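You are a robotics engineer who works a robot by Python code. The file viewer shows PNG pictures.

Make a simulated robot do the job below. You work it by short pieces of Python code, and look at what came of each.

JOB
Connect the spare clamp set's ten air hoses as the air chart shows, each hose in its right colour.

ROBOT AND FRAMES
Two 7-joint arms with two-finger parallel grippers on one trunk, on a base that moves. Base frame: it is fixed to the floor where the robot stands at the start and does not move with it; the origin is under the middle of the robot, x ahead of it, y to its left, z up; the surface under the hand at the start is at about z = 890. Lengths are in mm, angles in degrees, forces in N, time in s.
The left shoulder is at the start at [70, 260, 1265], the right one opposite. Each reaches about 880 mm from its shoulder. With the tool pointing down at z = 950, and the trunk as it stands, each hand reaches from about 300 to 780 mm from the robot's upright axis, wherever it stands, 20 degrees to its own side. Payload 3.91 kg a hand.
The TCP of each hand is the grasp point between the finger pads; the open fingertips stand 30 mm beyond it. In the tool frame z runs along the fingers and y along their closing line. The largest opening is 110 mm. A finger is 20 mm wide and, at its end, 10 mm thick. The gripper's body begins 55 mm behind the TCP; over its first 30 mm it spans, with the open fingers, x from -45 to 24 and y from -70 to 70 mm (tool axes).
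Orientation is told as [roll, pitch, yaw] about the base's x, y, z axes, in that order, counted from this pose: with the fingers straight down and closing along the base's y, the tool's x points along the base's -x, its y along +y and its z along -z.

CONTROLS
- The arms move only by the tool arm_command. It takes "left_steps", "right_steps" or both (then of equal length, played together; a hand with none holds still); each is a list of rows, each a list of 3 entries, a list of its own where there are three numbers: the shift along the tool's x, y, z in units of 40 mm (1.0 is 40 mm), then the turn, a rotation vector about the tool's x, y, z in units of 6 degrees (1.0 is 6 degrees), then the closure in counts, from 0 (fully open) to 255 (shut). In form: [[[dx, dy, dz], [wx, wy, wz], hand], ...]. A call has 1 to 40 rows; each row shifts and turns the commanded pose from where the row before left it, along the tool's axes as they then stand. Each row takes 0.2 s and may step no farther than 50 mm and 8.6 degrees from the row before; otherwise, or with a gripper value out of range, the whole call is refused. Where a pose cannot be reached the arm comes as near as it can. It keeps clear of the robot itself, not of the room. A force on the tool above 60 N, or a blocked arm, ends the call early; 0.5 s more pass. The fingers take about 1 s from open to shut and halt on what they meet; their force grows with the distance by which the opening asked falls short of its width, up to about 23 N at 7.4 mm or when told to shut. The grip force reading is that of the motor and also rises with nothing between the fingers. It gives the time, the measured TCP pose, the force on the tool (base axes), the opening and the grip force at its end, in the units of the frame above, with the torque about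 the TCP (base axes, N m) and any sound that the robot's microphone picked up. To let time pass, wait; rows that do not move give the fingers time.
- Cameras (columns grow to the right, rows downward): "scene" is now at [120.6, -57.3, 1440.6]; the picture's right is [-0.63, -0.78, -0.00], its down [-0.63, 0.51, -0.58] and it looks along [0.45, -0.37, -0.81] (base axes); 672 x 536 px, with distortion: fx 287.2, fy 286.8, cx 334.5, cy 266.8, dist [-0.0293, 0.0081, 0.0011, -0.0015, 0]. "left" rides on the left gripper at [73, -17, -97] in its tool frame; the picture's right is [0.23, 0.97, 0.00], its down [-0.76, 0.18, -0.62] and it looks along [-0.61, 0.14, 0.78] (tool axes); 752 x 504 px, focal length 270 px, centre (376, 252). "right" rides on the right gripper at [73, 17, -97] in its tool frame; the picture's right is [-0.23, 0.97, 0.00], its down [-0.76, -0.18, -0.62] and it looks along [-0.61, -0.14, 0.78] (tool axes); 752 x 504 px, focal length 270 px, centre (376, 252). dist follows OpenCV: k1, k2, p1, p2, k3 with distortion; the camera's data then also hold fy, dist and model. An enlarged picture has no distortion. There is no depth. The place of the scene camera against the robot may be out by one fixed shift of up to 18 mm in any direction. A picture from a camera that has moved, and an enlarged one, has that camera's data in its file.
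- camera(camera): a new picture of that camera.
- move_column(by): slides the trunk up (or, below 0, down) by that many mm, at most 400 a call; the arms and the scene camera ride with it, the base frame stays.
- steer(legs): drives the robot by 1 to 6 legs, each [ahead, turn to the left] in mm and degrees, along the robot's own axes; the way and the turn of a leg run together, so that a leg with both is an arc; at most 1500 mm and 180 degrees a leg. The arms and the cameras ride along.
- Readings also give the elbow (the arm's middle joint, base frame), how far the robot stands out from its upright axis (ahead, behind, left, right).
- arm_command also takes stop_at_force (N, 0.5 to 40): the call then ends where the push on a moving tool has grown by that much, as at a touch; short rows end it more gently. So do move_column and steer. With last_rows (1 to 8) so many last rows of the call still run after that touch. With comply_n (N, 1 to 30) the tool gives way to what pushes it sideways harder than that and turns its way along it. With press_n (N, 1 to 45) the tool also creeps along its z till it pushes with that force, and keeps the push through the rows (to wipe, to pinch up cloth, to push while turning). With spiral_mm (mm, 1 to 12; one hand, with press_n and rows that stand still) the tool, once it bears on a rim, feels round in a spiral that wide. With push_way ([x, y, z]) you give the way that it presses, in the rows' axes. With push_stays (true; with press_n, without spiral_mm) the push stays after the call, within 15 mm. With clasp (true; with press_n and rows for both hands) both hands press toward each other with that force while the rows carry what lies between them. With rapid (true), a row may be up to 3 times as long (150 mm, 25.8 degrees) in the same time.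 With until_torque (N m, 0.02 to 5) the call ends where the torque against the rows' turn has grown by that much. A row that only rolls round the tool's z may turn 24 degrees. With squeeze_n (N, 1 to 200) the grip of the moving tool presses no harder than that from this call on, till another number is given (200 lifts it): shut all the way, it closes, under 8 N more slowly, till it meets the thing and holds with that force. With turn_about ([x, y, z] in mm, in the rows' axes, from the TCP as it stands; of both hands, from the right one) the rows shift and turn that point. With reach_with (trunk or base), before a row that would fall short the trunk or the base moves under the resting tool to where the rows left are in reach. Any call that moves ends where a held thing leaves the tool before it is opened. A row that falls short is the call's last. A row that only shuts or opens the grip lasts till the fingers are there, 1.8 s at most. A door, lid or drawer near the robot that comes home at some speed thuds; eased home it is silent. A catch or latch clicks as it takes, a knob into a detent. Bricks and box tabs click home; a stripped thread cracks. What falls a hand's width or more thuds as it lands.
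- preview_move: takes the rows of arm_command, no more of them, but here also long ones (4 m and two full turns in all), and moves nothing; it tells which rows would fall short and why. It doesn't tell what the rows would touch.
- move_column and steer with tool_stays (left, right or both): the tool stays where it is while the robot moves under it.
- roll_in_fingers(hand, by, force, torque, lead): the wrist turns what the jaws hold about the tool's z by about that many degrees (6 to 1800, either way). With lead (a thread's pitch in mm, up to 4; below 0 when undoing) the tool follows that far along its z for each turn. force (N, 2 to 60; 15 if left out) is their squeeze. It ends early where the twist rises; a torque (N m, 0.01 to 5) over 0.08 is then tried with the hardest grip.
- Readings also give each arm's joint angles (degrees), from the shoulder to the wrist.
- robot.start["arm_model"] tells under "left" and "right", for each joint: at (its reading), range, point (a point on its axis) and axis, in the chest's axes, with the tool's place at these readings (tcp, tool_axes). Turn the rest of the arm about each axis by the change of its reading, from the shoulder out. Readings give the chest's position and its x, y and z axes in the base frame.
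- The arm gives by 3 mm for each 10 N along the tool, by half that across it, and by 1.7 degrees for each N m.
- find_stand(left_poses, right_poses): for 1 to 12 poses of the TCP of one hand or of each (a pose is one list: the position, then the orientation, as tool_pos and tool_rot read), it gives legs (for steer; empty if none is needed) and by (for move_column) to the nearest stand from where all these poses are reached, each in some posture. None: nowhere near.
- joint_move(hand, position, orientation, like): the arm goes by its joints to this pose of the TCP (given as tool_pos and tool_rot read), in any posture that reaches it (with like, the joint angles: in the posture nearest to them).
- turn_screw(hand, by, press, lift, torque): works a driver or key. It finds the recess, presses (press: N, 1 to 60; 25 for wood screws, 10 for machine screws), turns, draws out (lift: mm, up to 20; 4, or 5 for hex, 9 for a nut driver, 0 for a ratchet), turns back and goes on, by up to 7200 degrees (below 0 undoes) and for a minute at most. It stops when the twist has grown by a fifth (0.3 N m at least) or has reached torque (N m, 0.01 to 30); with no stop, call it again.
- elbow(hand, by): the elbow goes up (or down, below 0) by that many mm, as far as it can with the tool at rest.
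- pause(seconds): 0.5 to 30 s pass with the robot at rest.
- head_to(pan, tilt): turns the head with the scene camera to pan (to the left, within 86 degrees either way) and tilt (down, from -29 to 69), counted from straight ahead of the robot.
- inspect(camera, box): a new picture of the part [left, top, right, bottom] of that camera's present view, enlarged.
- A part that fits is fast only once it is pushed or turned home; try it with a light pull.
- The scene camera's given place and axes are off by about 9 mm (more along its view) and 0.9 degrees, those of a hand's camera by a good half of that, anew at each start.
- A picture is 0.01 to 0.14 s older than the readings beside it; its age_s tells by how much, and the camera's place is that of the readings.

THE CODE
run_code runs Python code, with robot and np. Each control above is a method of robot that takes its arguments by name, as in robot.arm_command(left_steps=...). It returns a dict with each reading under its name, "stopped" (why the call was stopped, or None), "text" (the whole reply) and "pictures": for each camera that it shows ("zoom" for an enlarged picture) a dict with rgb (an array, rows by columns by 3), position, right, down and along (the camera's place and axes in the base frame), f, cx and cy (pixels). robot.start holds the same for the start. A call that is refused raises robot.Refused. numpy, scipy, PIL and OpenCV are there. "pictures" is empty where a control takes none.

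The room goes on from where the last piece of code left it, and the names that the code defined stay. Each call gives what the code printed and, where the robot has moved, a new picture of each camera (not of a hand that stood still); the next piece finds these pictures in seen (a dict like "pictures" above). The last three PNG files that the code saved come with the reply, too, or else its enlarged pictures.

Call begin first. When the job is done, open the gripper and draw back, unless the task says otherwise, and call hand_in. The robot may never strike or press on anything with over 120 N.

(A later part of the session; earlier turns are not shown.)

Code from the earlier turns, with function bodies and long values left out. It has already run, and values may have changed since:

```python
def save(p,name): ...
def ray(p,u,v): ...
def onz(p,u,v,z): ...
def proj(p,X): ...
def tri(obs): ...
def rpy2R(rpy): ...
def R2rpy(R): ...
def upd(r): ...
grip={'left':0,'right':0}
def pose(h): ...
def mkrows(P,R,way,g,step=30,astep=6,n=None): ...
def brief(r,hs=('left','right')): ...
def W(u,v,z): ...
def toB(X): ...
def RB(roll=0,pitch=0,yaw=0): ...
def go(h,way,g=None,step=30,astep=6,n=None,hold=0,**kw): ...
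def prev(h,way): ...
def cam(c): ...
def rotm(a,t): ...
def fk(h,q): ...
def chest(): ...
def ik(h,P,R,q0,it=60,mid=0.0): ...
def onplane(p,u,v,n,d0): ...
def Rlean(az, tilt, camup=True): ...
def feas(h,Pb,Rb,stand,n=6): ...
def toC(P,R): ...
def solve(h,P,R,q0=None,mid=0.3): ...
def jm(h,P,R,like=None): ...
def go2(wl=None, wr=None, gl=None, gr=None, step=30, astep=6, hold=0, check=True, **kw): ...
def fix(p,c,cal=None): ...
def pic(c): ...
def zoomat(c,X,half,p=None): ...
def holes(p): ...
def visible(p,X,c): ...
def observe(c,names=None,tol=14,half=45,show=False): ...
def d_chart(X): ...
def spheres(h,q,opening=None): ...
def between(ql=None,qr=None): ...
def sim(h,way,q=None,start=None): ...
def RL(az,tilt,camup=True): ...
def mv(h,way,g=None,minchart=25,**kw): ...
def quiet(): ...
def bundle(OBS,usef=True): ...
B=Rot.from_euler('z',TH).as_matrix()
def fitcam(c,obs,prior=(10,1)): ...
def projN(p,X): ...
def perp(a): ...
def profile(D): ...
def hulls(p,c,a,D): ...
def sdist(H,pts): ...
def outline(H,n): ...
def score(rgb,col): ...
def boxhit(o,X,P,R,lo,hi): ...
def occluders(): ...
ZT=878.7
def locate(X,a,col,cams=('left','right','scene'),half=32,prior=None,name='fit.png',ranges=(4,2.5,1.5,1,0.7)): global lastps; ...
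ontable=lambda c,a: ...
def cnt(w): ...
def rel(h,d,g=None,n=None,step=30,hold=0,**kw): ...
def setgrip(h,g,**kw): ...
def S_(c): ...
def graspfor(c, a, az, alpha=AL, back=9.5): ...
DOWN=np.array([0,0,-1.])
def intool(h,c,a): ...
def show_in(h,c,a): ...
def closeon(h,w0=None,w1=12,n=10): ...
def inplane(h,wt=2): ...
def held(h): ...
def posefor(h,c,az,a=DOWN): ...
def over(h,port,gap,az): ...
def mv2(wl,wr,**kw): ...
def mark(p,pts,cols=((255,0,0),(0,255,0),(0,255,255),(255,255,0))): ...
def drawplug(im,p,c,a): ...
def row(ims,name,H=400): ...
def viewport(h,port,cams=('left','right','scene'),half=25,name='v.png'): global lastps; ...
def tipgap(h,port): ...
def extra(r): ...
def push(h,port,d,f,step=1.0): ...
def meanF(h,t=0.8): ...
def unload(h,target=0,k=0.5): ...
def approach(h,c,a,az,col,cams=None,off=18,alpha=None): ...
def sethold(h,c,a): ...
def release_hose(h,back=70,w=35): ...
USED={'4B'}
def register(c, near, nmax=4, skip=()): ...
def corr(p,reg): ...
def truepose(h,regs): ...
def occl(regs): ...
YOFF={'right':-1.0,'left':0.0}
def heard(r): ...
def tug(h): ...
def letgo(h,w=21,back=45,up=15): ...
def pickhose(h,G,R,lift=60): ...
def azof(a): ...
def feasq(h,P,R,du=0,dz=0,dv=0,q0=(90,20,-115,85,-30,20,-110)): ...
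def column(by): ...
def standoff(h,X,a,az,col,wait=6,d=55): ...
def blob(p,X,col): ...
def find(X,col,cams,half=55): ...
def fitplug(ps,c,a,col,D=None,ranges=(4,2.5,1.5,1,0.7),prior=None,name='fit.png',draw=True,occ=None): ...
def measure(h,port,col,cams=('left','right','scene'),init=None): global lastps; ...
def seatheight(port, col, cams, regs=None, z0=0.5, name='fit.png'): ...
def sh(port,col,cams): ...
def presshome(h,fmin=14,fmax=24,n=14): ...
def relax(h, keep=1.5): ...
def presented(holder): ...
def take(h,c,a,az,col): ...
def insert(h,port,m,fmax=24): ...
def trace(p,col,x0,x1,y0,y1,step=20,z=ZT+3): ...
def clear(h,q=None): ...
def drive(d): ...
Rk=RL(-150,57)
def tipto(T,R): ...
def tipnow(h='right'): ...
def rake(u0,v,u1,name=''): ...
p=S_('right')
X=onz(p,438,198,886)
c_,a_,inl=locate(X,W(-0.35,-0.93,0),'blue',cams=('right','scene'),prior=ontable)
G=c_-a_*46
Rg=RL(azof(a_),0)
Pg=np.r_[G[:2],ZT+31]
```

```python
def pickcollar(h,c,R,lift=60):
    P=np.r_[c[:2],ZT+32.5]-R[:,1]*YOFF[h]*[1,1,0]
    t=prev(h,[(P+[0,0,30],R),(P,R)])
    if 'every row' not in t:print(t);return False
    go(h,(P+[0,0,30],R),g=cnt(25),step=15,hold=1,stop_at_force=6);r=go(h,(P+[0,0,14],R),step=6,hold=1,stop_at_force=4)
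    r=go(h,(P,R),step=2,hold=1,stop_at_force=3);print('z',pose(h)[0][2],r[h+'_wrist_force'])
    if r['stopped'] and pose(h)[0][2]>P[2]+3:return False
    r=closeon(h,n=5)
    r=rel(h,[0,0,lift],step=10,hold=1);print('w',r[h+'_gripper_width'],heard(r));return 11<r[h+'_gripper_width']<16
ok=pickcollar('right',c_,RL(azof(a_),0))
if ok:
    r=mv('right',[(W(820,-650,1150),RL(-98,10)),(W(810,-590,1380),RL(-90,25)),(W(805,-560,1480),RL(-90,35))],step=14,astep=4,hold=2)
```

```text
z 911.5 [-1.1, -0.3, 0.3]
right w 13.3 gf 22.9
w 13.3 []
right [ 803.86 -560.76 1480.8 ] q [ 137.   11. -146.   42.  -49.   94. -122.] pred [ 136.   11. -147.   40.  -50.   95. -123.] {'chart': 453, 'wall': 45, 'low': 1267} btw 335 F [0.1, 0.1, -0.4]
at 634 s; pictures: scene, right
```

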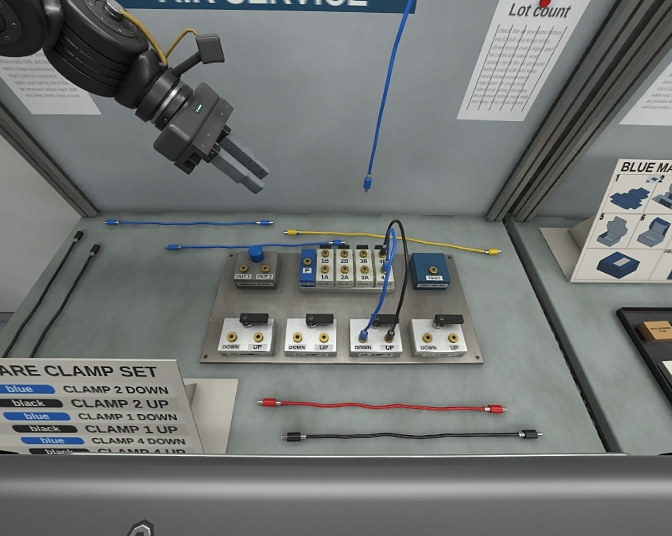

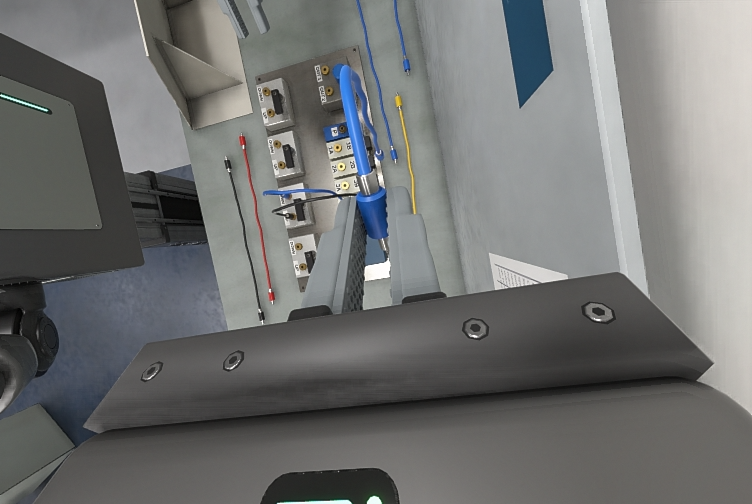

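```python
column(70)
r=mv('right',[(W(770,-460,1490),RL(-90,38))],step=6,astep=3,hold=2)
r=mv('left',[(W(760,-210,1170),RL(90,48))],g=cnt(42),hold=1)
upd(robot.pause(seconds=25))
def hanging(holder,drop,out):
    P,R=pose(holder);d=R[:,0]*[1,1,0];return P+R[:,2]*24+d/np.linalg.norm(d)*out-[0,0,drop]
X=find(hanging('right',372,100),'blue',('left','scene'),half=70)
```

```text
chest [ 174.6  -348.13 1395.5 ] None
right [ 771.65 -459.11 1488.6 ] q [ 130.   21. -108.   67.  -61.   59. -112.] pred [ 128.   21. -104.   65.  -68.   57. -116.] {'chart': 480, 'wall': 76, 'low': 1338} btw 218 F [-0.3, 0.2, -0.6]
left [ 760.82 -209.97 1169.6 ] q [  95.   39. -108.   90.  -33.   30. -115.] pred [  95.   39. -109.   91.  -32.   30. -115.] {'chart': 187, 'wall': 87, 'low': 1146} btw 280 F [0.0, 0.0, -0.2]
blob [ 769.34 -316.58 1112.29] [0.2 0.2]
at 670 s; pictures: scene, right, left, 1162_zoom.png, 1164_zoom.png
```

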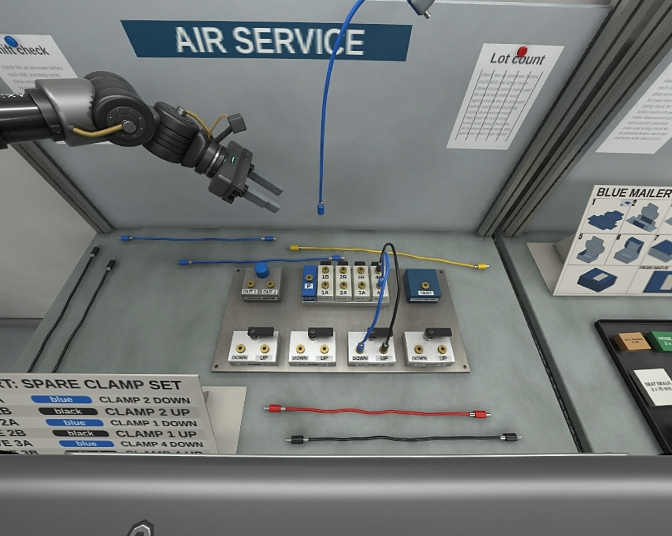

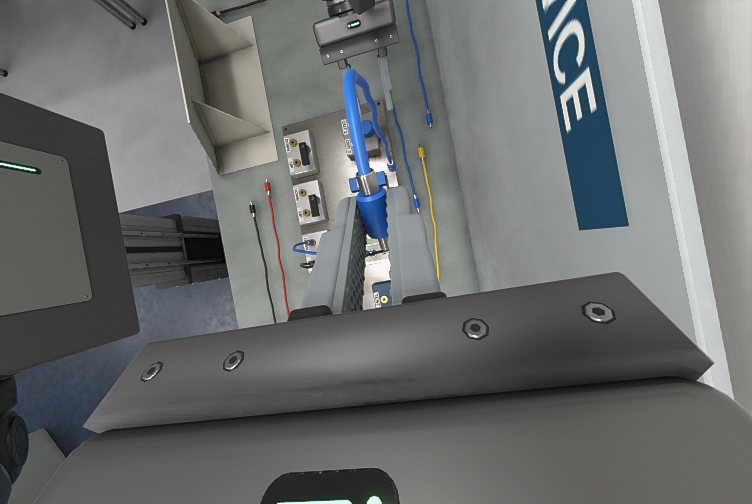

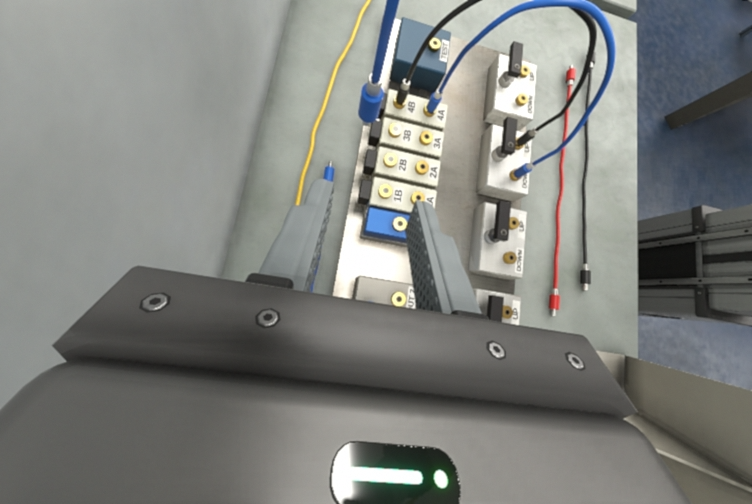

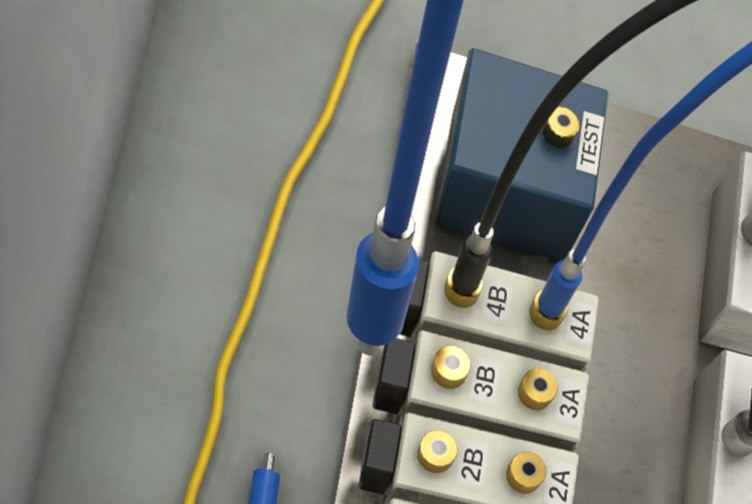

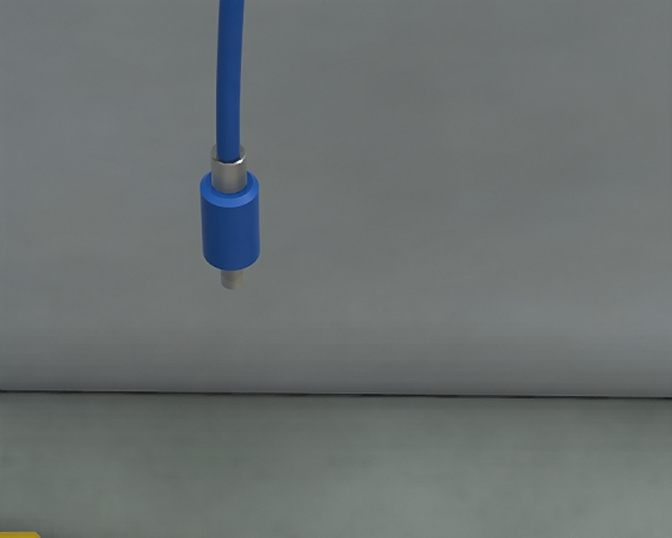

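```python
c_,a_=standoff('left',X+[0,0,3],DOWN,90,'blue',wait=3)
ok=take('left',c_,a_,90,'blue');print(ok)
```

```text
left [ 767.39 -245.73 1145.  ] q [  93.   32. -110.   87.  -31.   27. -114.] pred [  92.   33. -108.   87.  -32.   27. -114.] {'chart': 181, 'wall': 80, 'low': 1119} btw 261 F [0.5, 0.3, 1.0]
[ 769.24 -316.59 1117.28] [-0. -0. -1.] [(53, 88), (85, 85)]
[ 770.05 -316.55 1117.18] [ 0.01  0.01 -1.  ] [(81, 97), (55, 55)]
in tool [-1.39 -0.85 22.76] alpha 46.1 side -0.4
held (array([-1.39,  0.  , 22.76]), 46.113973167522815)
left w 13.4 gf 23.1
True
at 680 s; pictures: scene, left, fit.png
```

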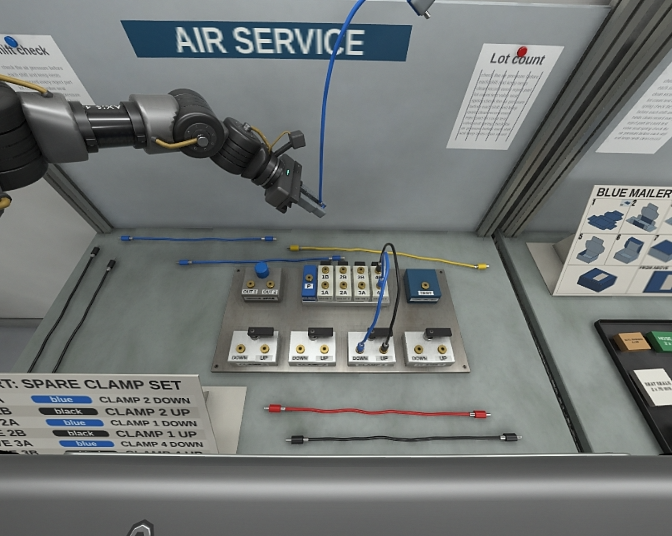

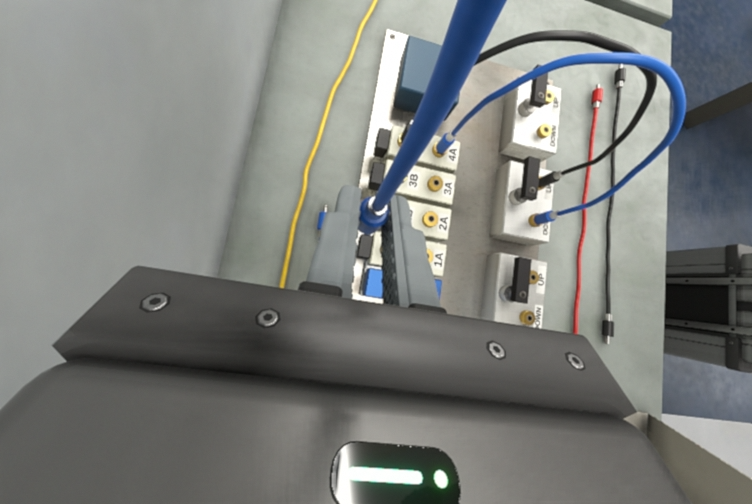

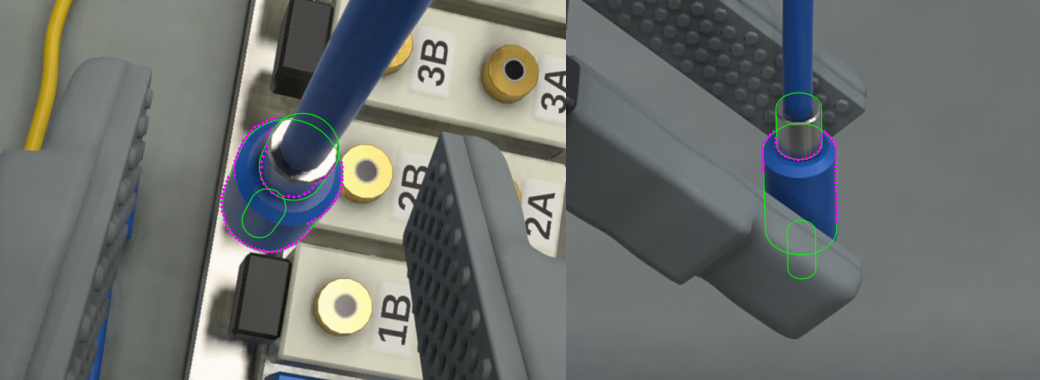

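```python
def at(X,R,o=(0,0,25)): return (np.array(X,float)-R@np.array(o,float),R)
wl=[at(W(745,-250,1230),RL(88,40)),at(W(715,-240,1360),RL(82,28)),at(W(690,-270,1500),RL(78,22))]
wr=[at(W(740,-470,1400),RL(-92,55)),at(W(700,-470,1310),RL(-96,75)),at(W(660,-410,1215),RL(-100,90))]
print(sim('left',wl),sim('right',wr));print(prev('left',wl),prev('right',wr))
```

```text
(array([ 144.,   11., -119.,   72.,  -67.,   70., -121.]), np.float64(0.1), {'chart': 189, 'wall': 83, 'low': 1137, 'other': 138}) (array([  58.,   52.,  -81.,  116.,   -1.,   17., -116.]), np.float64(0.2), {'chart': 325, 'wall': 88, 'low': 1167, 'other': 139})
every row is in reach every row is in reach
at 680 s; pictures: scene
```

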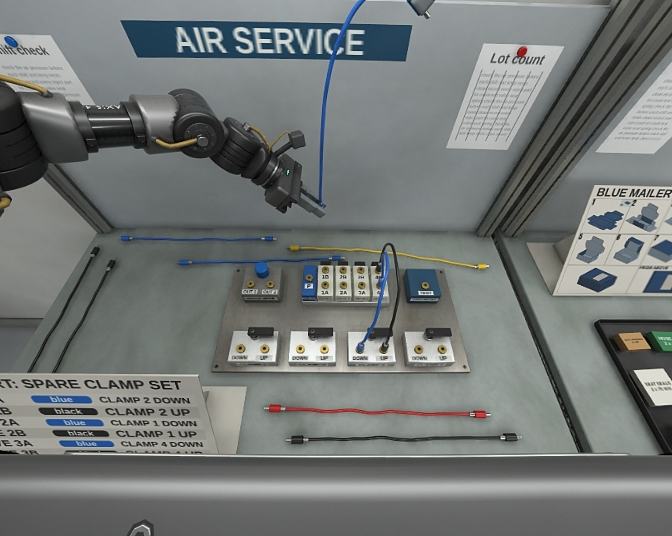

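```python
r=mv2(wl,wr,step=15,astep=4,hold=3)
upd(robot.head_to(pan=0,tilt=35));save(pic('scene'),'a.png');upd(robot.head_to(pan=0,tilt=55));0
```

```text
left [ 690.7  -261.31 1525.3 ] q [ 145.   11. -120.   72.  -66.   70. -121.] {'chart': 242, 'wall': 145, 'low': 1338} F [0.0, -0.7, -1.5] w 13.4
right [ 653.35 -434.7  1214.9 ] q [  60.   52.  -84.  117.    0.   16. -115.] {'chart': 324, 'wall': 207, 'low': 1168} F [-0.9, -0.2, 0.7] w 13.3
btw 306
at 689 s; pictures: scene, right, left, a.png
```

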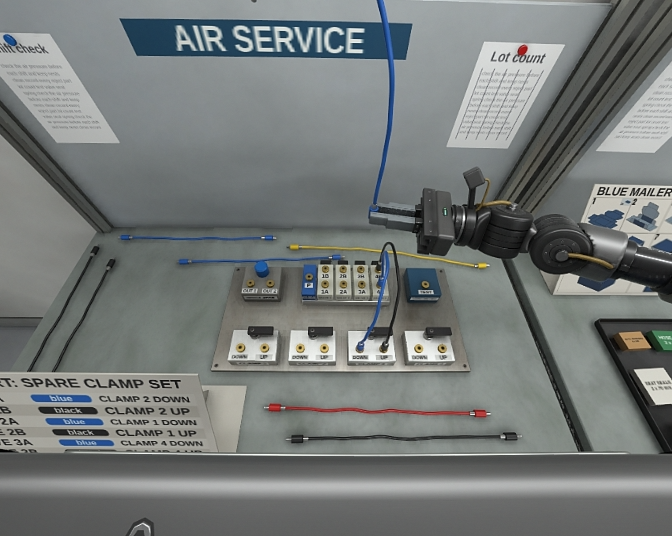

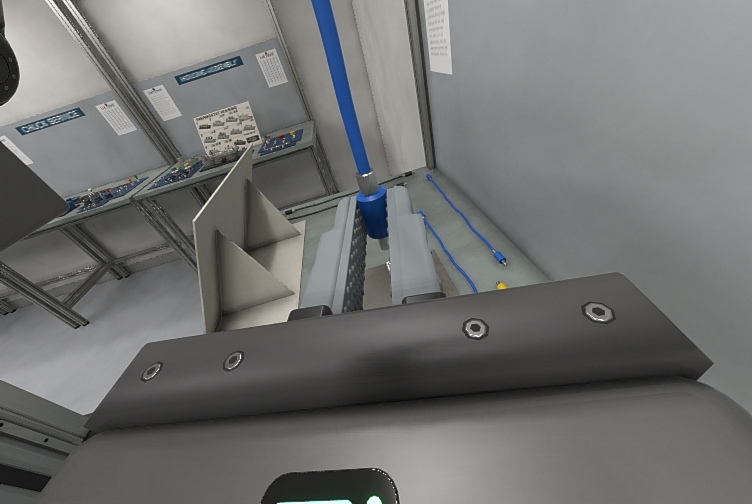

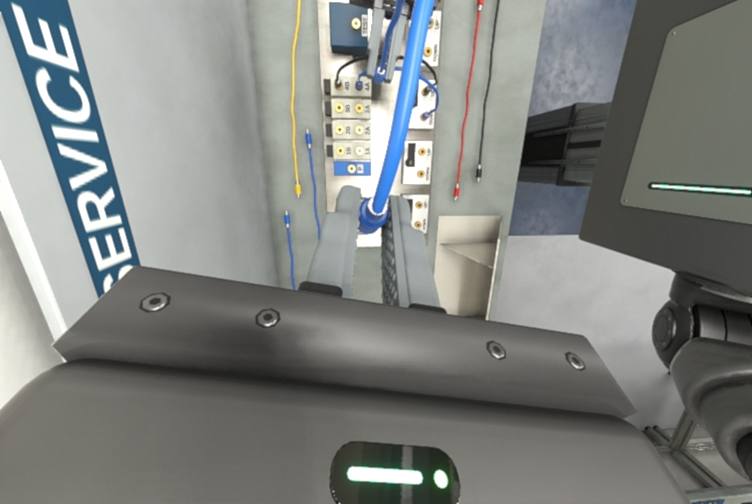

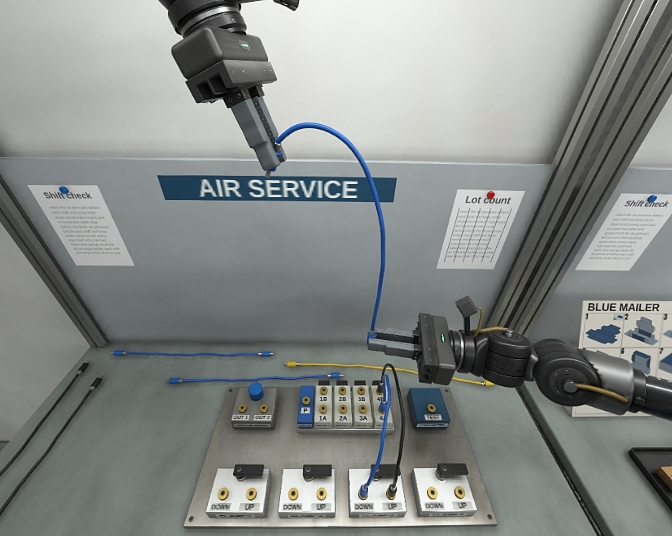

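```python
def release_collar(h,back=75,w=42):
    rows=[[[0,0,0],[0,0,0],cnt(x)] for x in(14,16,18,21,25,30,36,w,w,w,w,w)]
    grip[h]=cnt(w);upd(robot.arm_command(**{h+'_steps':rows}))
    P,R=pose(h);return go(h,(P-R[:,2]*back,R),step=8)
X0=pose('right')[0]+pose('right')[1][:,2]*25
release_collar('right')
r=mv('right',[(W(650,-530,1235),RL(-98,55))],hold=1)
upd(robot.pause(seconds=20))
X=find(X0-[0,0,15],'blue',('right','scene'),half=60)
```

```text
right [ 650.52 -529.65 1234.4 ] q [  86.   60.  -86.  121.  -38.   17. -104.] pred [  85.   60.  -84.  121.  -40.   17. -104.] {'chart': 392, 'wall': 205, 'low': 1212} btw 303 F [-0.4, -0.3, -1.0]
blob [ 663.09 -386.86 1176.46] [0.9 0.9]
at 719 s; pictures: scene, right, 1197_zoom.png, 1199_zoom.png
```

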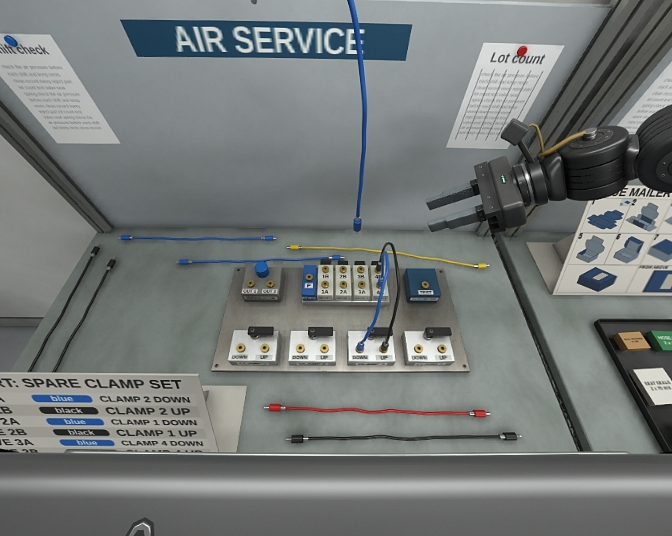

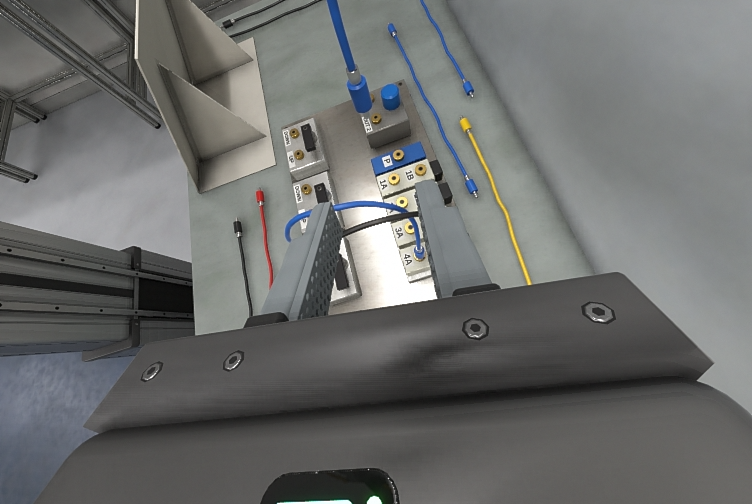

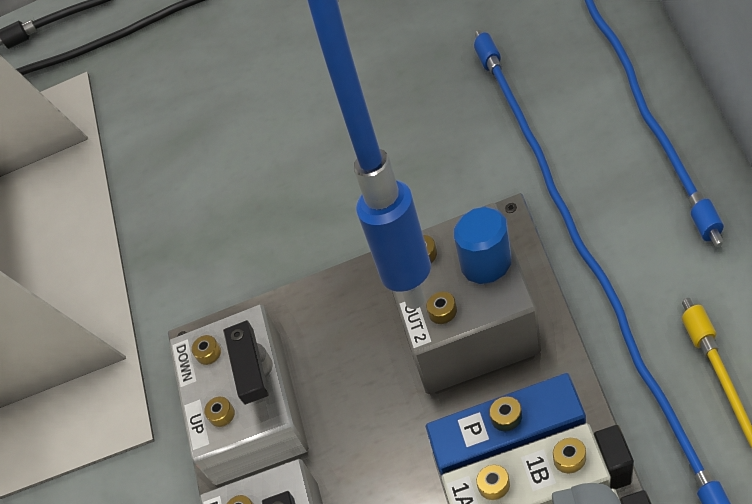

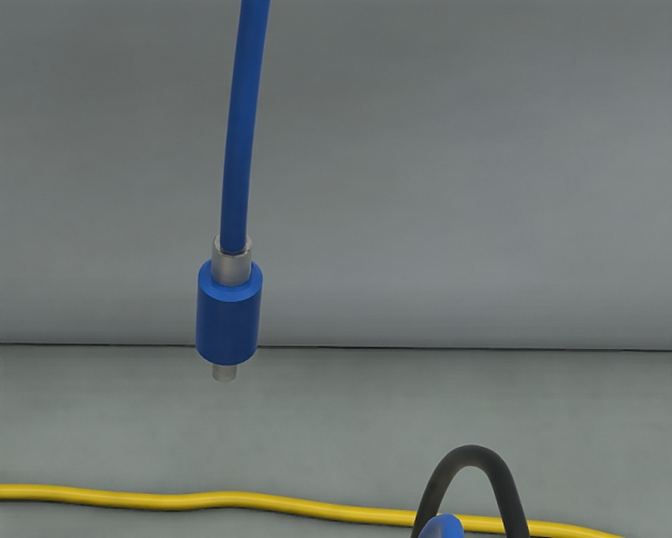

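```python
c_,a_=standoff('right',X+[0,0,3],DOWN,-85,'blue',wait=4)
ok=take('right',c_,a_,-85,'blue');print(ok)
```

```text
right [ 667.37 -455.74 1208.6 ] q [  90.   42.  -90.  110.  -48.   20. -110.] pred [  90.   43.  -90.  110.  -47.   20. -110.] {'chart': 343, 'wall': 172, 'low': 1183} btw 228 F [-0.3, 0.1, -0.2]
[ 663.75 -387.36 1180.19] [-0.   -0.03 -1.  ] [(40, 88), (86, 87)]
[ 663.95 -387.69 1180.23] [ 0.02 -0.06 -1.  ] [(79, 97), (45, 51)]
in tool [-5.15 -0.43 23.87] alpha 47.6 side 1.2
held (array([-5.15,  0.  , 23.87]), 47.55748843219465)
right w 13.7 gf 22.9
True
at 730 s; pictures: scene, right, fit.png
```

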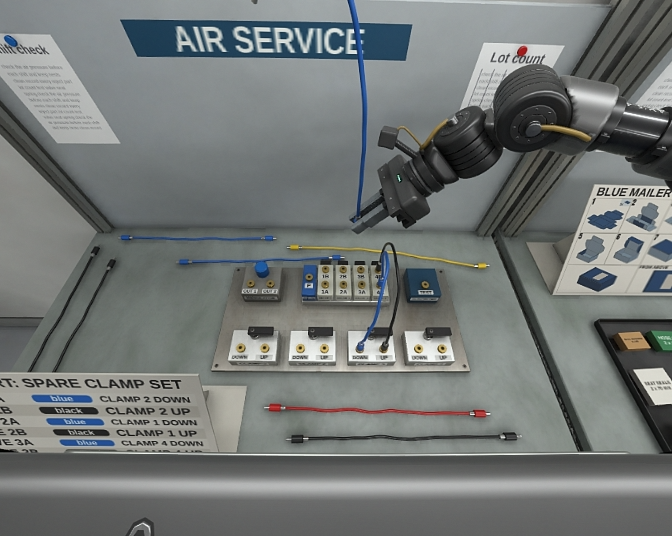

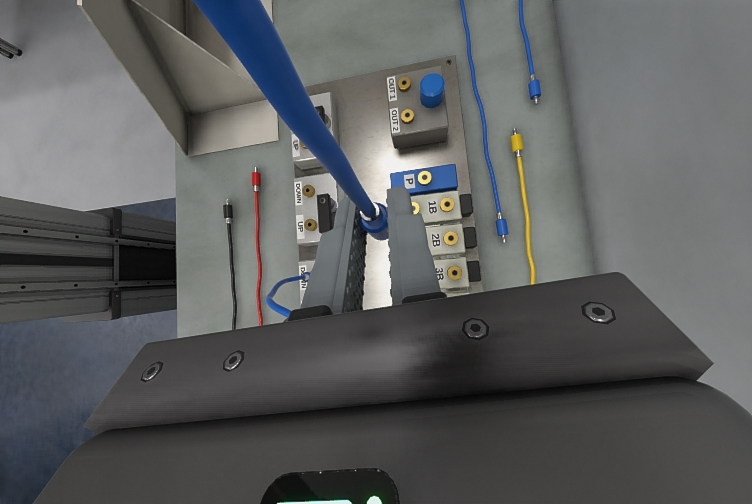

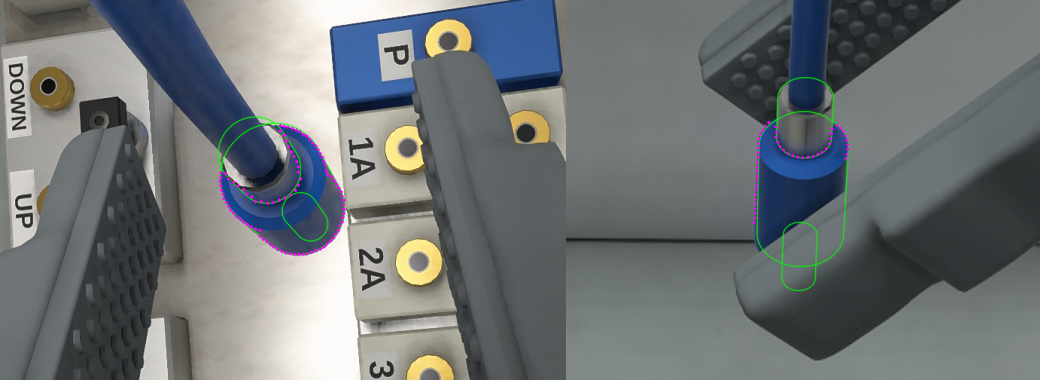

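```python
wl=[posefor('left',W(690,-270,1330),84,W(0,0.2,-0.98)/np.linalg.norm([0.2,0.98])),posefor('left',W(685,-310,1130),88),posefor('left',W(680,-390,1040),90),over('left','3A',30,90)]
wr=[posefor('right',W(640,-470,1215),-88),posefor('right',W(610,-540,1200),-90),posefor('right',W(595,-580,1170),-92),posefor('right',W(590,-590,1150),-92)]
r=mv2(wl,wr,step=16,astep=4,hold=2)
if r:
    r=go('left',over('left','3A',6,90),step=6,hold=2)
    m=measure('left','3A','blue')
```

```text
left [ 677.74 -400.69 1019.5 ] q [  75.   17. -108.   90.  -25.    3. -112.] {'chart': 123, 'wall': 170, 'low': 994} F [0.0, 0.4, -0.1] w 13.4
right [ 587.81 -604.08 1169.  ] q [  81.   70.  -88.  124.  -46.   20. -120.] {'chart': 440, 'wall': 261, 'low': 1145} F [0.0, 0.4, -0.3] w 13.7
btw 194
 reg left ['3B', 'C4D'] [-0.07 -0.06  0.95] [-0.01  0.03 -0.02] rms 0.01
 reg right ['3B', '2B', 'TEST'] [ 0.83 -0.39 -0.13] [-0.03 -0.03 -0.09] rms 0.01
 reg scene ['P', 'TEST', 'C2U', 'C2D', 'C4D'] [-0.19  0.06  0.  ] [-0.02 -0.    0.  ] rms 0.01
in tool [-2.13  0.38 23.77] alpha 46.6 side -0.2 [(54, 68), (48, 61), (28, 28)] 
tip-port [0.13 0.4  5.06] axis deg [0.25 0.2 ]
at 740 s; pictures: scene, right, left, fit.png
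```

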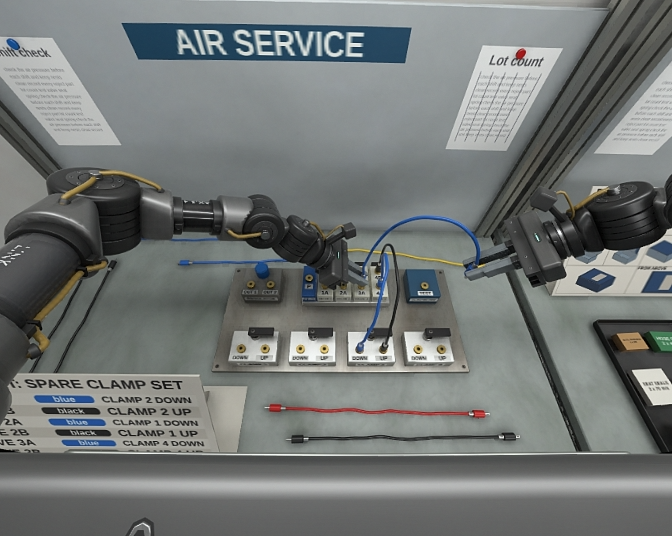

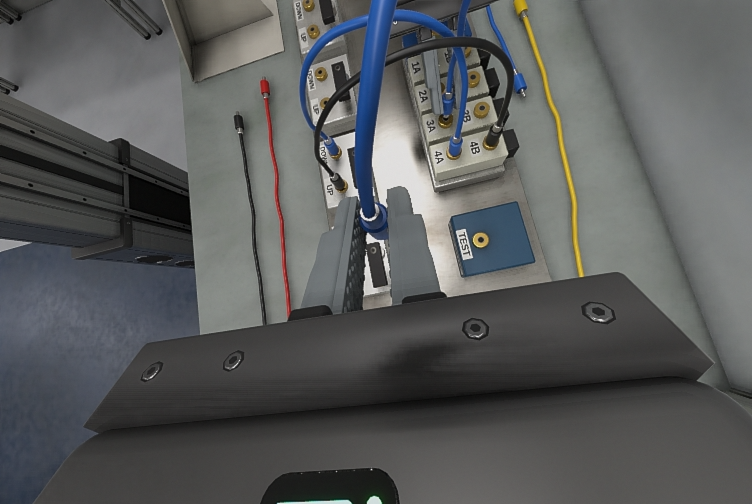

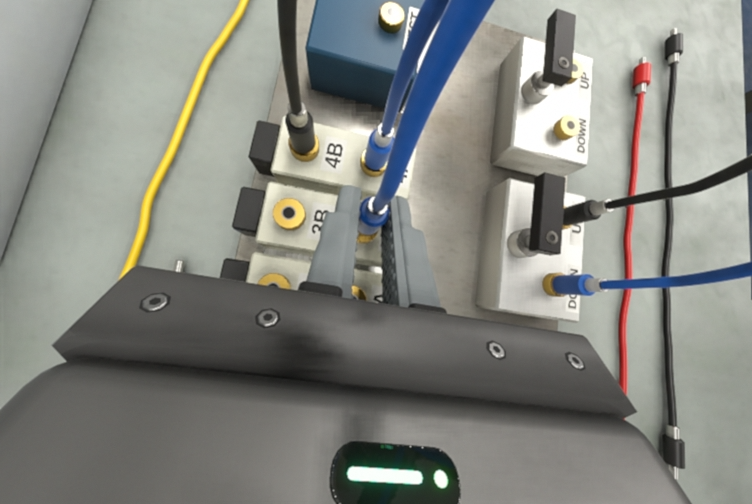

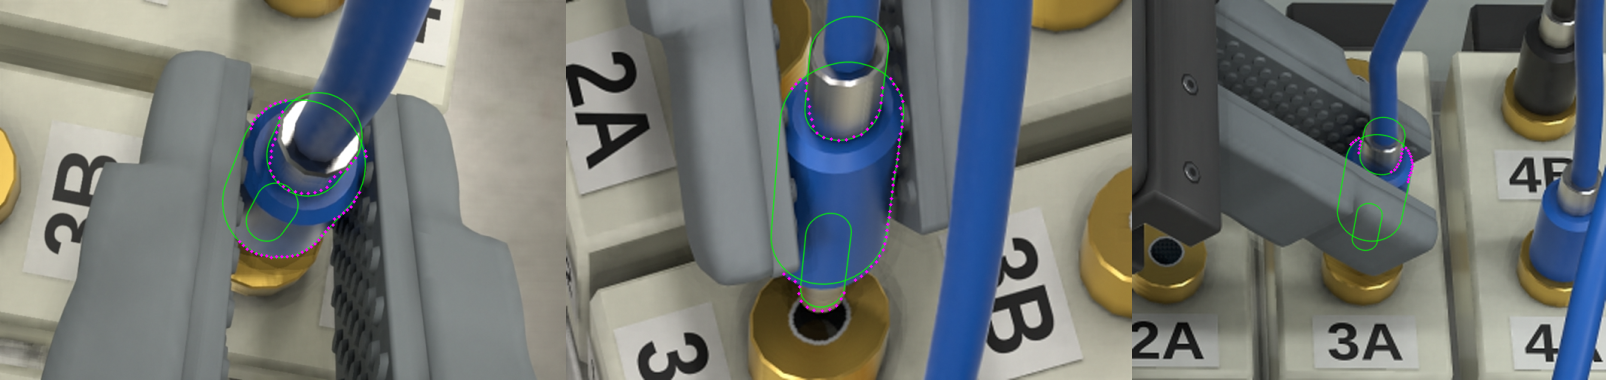

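```python
ok=insert('left','3A',m);print(ok)
if ok:
    USED.add('3A')
    r=mv('right',[posefor('right',W(545,-575,1080),-96),posefor('right',W(525,-548,1010),-98)],step=10,astep=3,hold=2)
    print(meanF('right'),meanF('left'))
```

```text
depth:force ['0.6:0.2', '3.2:2.2', '2.7:4.3', '5.5:6.0', '6.2:8.0', '6.8:10.2', '10.6:8.8 snap', '10.8:12.0', '10.8:17.0']
  rest [-0.35 -1.39  2.49]
True
right [ 522.94 -560.07 1030.2 ] q [  58.   66.  -97.  126.  -26.   -3. -130.] pred [  59.   67.  -98.  127.  -25.   -3. -131.] {'chart': 379, 'wall': 331, 'low': 1006} btw 168 F [-0.4, -0.3, -0.1]
[ 0.06 -0.06 -0.61] [-0.74 -1.84  3.46]
at 764 s; pictures: scene, right, left
```

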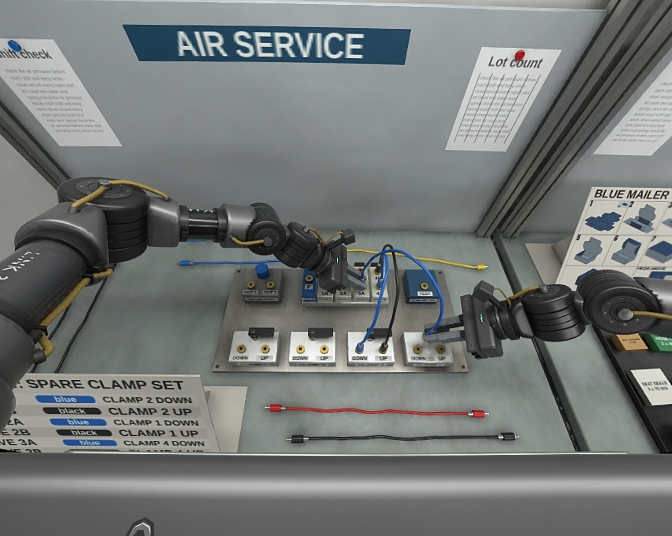

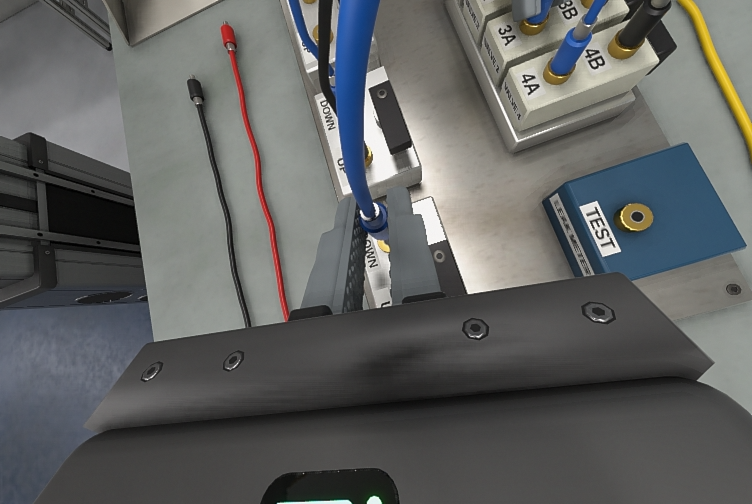

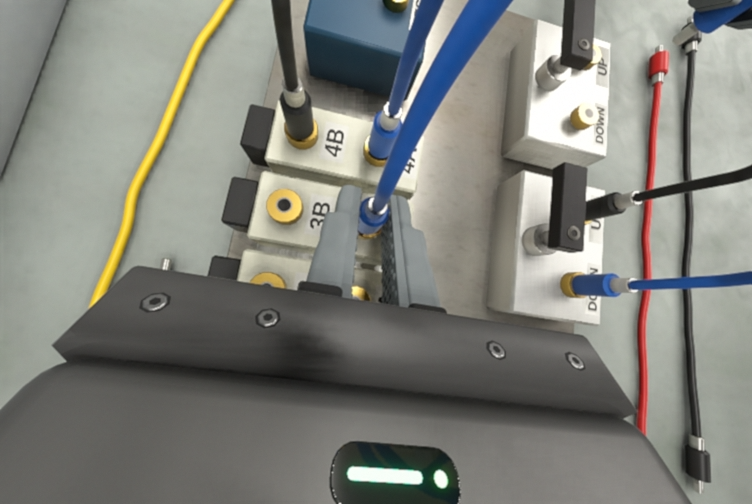

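```python
r=go('right',over('right','C4D',18,-99),step=8,hold=1)
r=go('right',over('right','C4D',6,-99),step=5,hold=2);print(meanF('right'))
m=measure('right','C4D','blue')
```

```text
[ 0.01 -0.08 -0.06]
 reg left ['C4D', '3B'] [-0.92 -0.2  -0.06] [-0.    0.04  0.03] rms 0.01
 reg right ['TEST'] [ 1.35 -0.82  1.45] [-0.04 -0.05 -0.02] rms 0.01
 reg scene ['C2U', 'C2D', 'P'] [-0.2  -0.03  0.12] [ 0.    0.   -0.01] rms 0.0
in tool [-5.57 -1.78 24.5 ] alpha 46.5 side -0.3 [(29, 30), (39, 58), (25, 34)] 
tip-port [-0.69  0.43  7.3 ] axis deg [-0.12  1.08]
at 767 s; pictures: scene, right, fit.png
```

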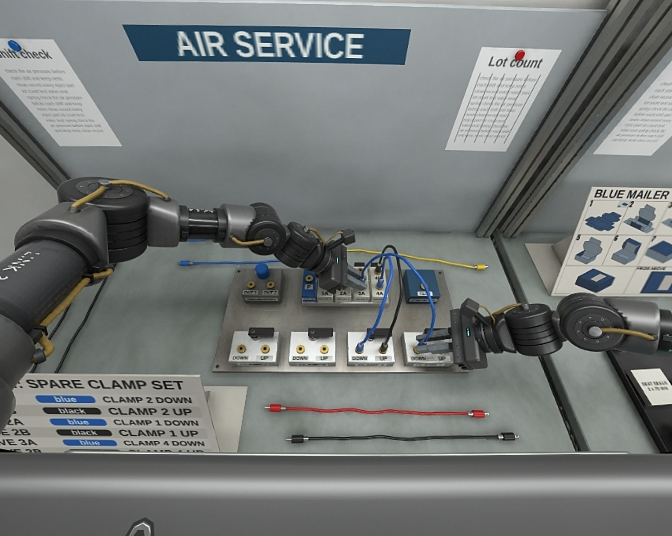

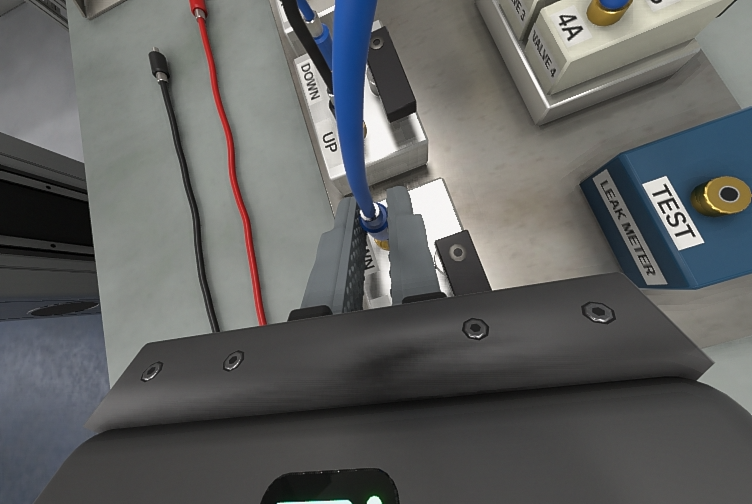

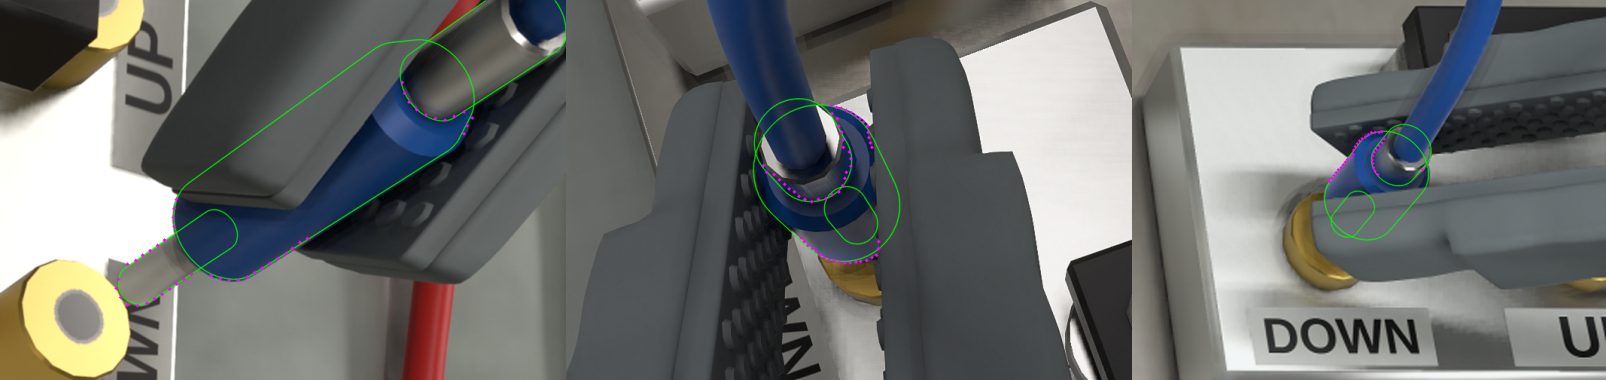

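```python
ok=insert('right','C4D',m);print(ok)
if ok:
    USED.add('C4D');letgo('right',w=21)
    r=mv('right',[(W(510,-660,1090),RL(-99,48))],step=15)
    print('left',relax('left'));letgo('left',w=24)
    r=mv('left',[(W(670,-290,1100),RL(90,48))],step=15)
    print('3A',sh('3A','blue',['left','scene']));print('C4D',sh('C4D','blue',['right','scene']))
```

```text
depth:force ['0.0:-0.1', '3.2:2.9', '5.7:3.1', '6.3:6.7', '7.6:9.4', '9.5:8.7', '11.6:9.0 snap', '11.8:16.7']
  rest [1.32 0.81 1.28]
True
right w 20.7 []
right [ 511.44 -658.94 1089.9 ] q [  62.   84.  -90.  129.  -34.   13. -132.] pred [  63.   84.  -92.  128.  -33.   14. -133.] {'chart': 471, 'wall': 346, 'low': 1067} btw 267 F [0.0, 0.3, -0.1]
left [ 0.23 -0.24  1.26]
left w 24.4 []
left [ 670.2  -291.01 1100.1 ] q [  83.   36. -105.  106.  -29.    7. -111.] pred [  84.   36. -105.  106.  -28.    8. -111.] {'chart': 151, 'wall': 178, 'low': 1075} btw 341 F [-0.2, 0.8, 0.3]
3A (np.float64(0.01), [(83, 88), (88, 89)])
C4D (np.float64(0.03), [(44, 89), (57, 89)])
at 800 s; pictures: scene, right, left, fit.png
```

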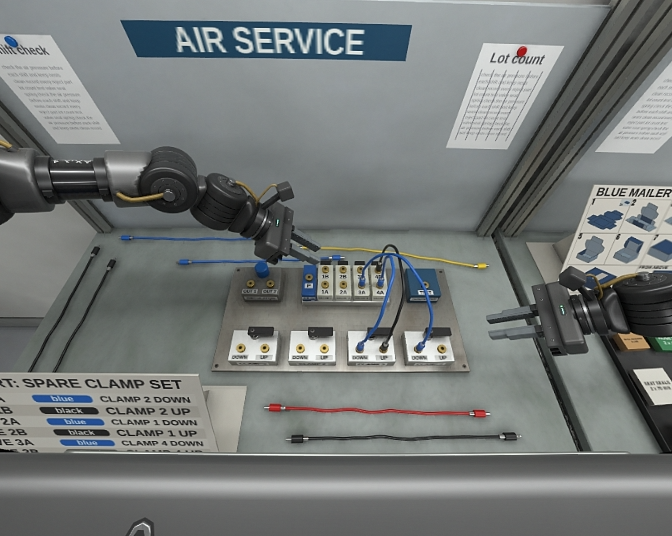

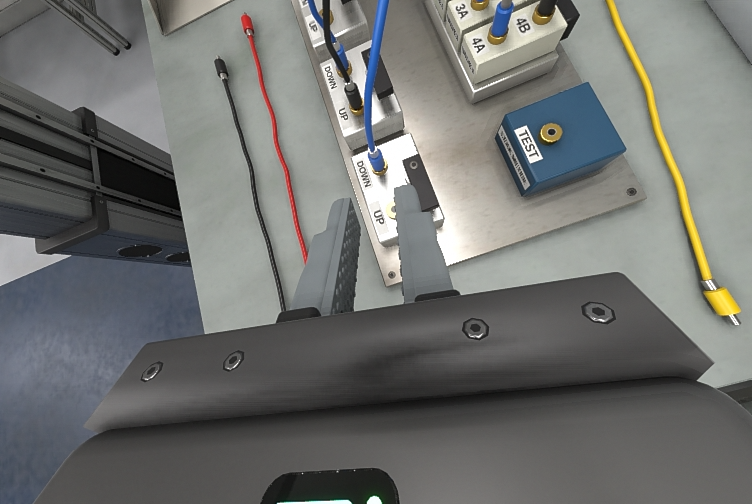

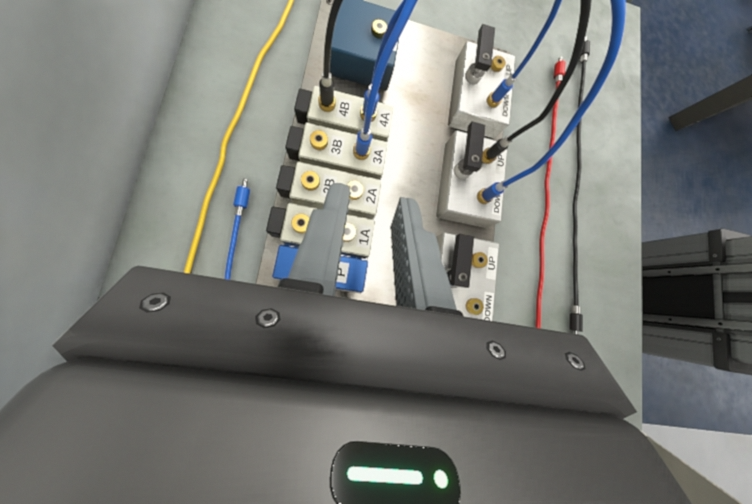

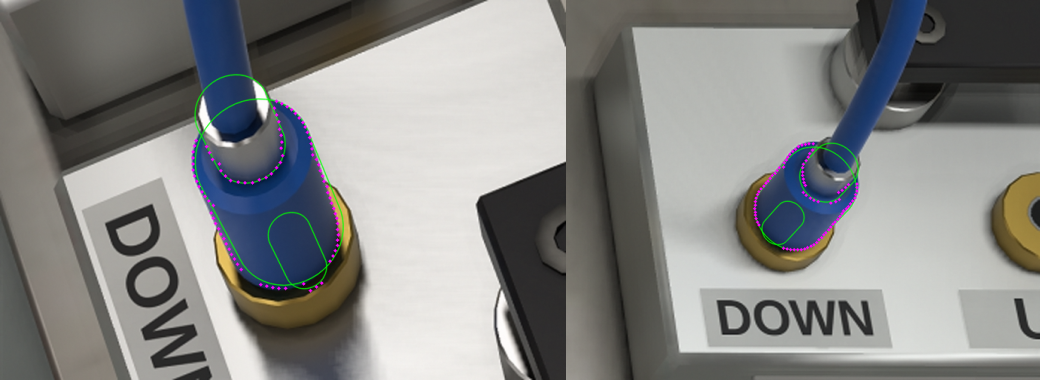

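```python
r=mv('left',[(W(700,-230,1280),RL(88,45))])
r=mv('right',[(W(560,-720,1150),RL(-95,30))],g=cnt(25))
drive(-180)
r=mv('right',[(W(347,-700,1000),RL(-90,0))],hold=2)
c_,a_,inl=locate(W(347.5,-719,886),-B[:,1],'black',cams=('right','scene'),prior=ontable);print(toB(c_),toB(a_),inl)
```

```text
left [ 700.14 -228.31 1280.  ] q [ 105.   42.  -99.  105.  -43.   28. -103.] pred [ 105.   42.  -99.  106.  -43.   28. -103.] {'chart': 218, 'wall': 145, 'low': 1256} btw 404 F [0.6, -0.1, 0.5]
right [ 559.83 -720.12 1149.8 ] q [  79.   79.  -80.  123.  -67.   18. -129.] pred [  80.   79.  -81.  123.  -67.   18. -129.] {'chart': 481, 'wall': 292, 'low': 1122} btw 404 F [0.3, -0.2, 0.0]
stand [ -10.53 -347.79 1398.5 ] heading -0.0539396597892825 min clear 135 None []
right [ 348.73 -700.3   998.9 ] q [  76.   58. -104.  127.  -74.  -21. -114.] pred [  69.   58.  -93.  126.  -79.  -21. -114.] {'chart': 436, 'wall': 497, 'low': 968} btw 397 F [-0.2, 0.1, -0.3]
[ 346.98 -714.26  888.09] [ 0.01 -1.   -0.  ] [(62, 82), (66, 85)]
at 808 s; pictures: scene, right, left, fit.png
```

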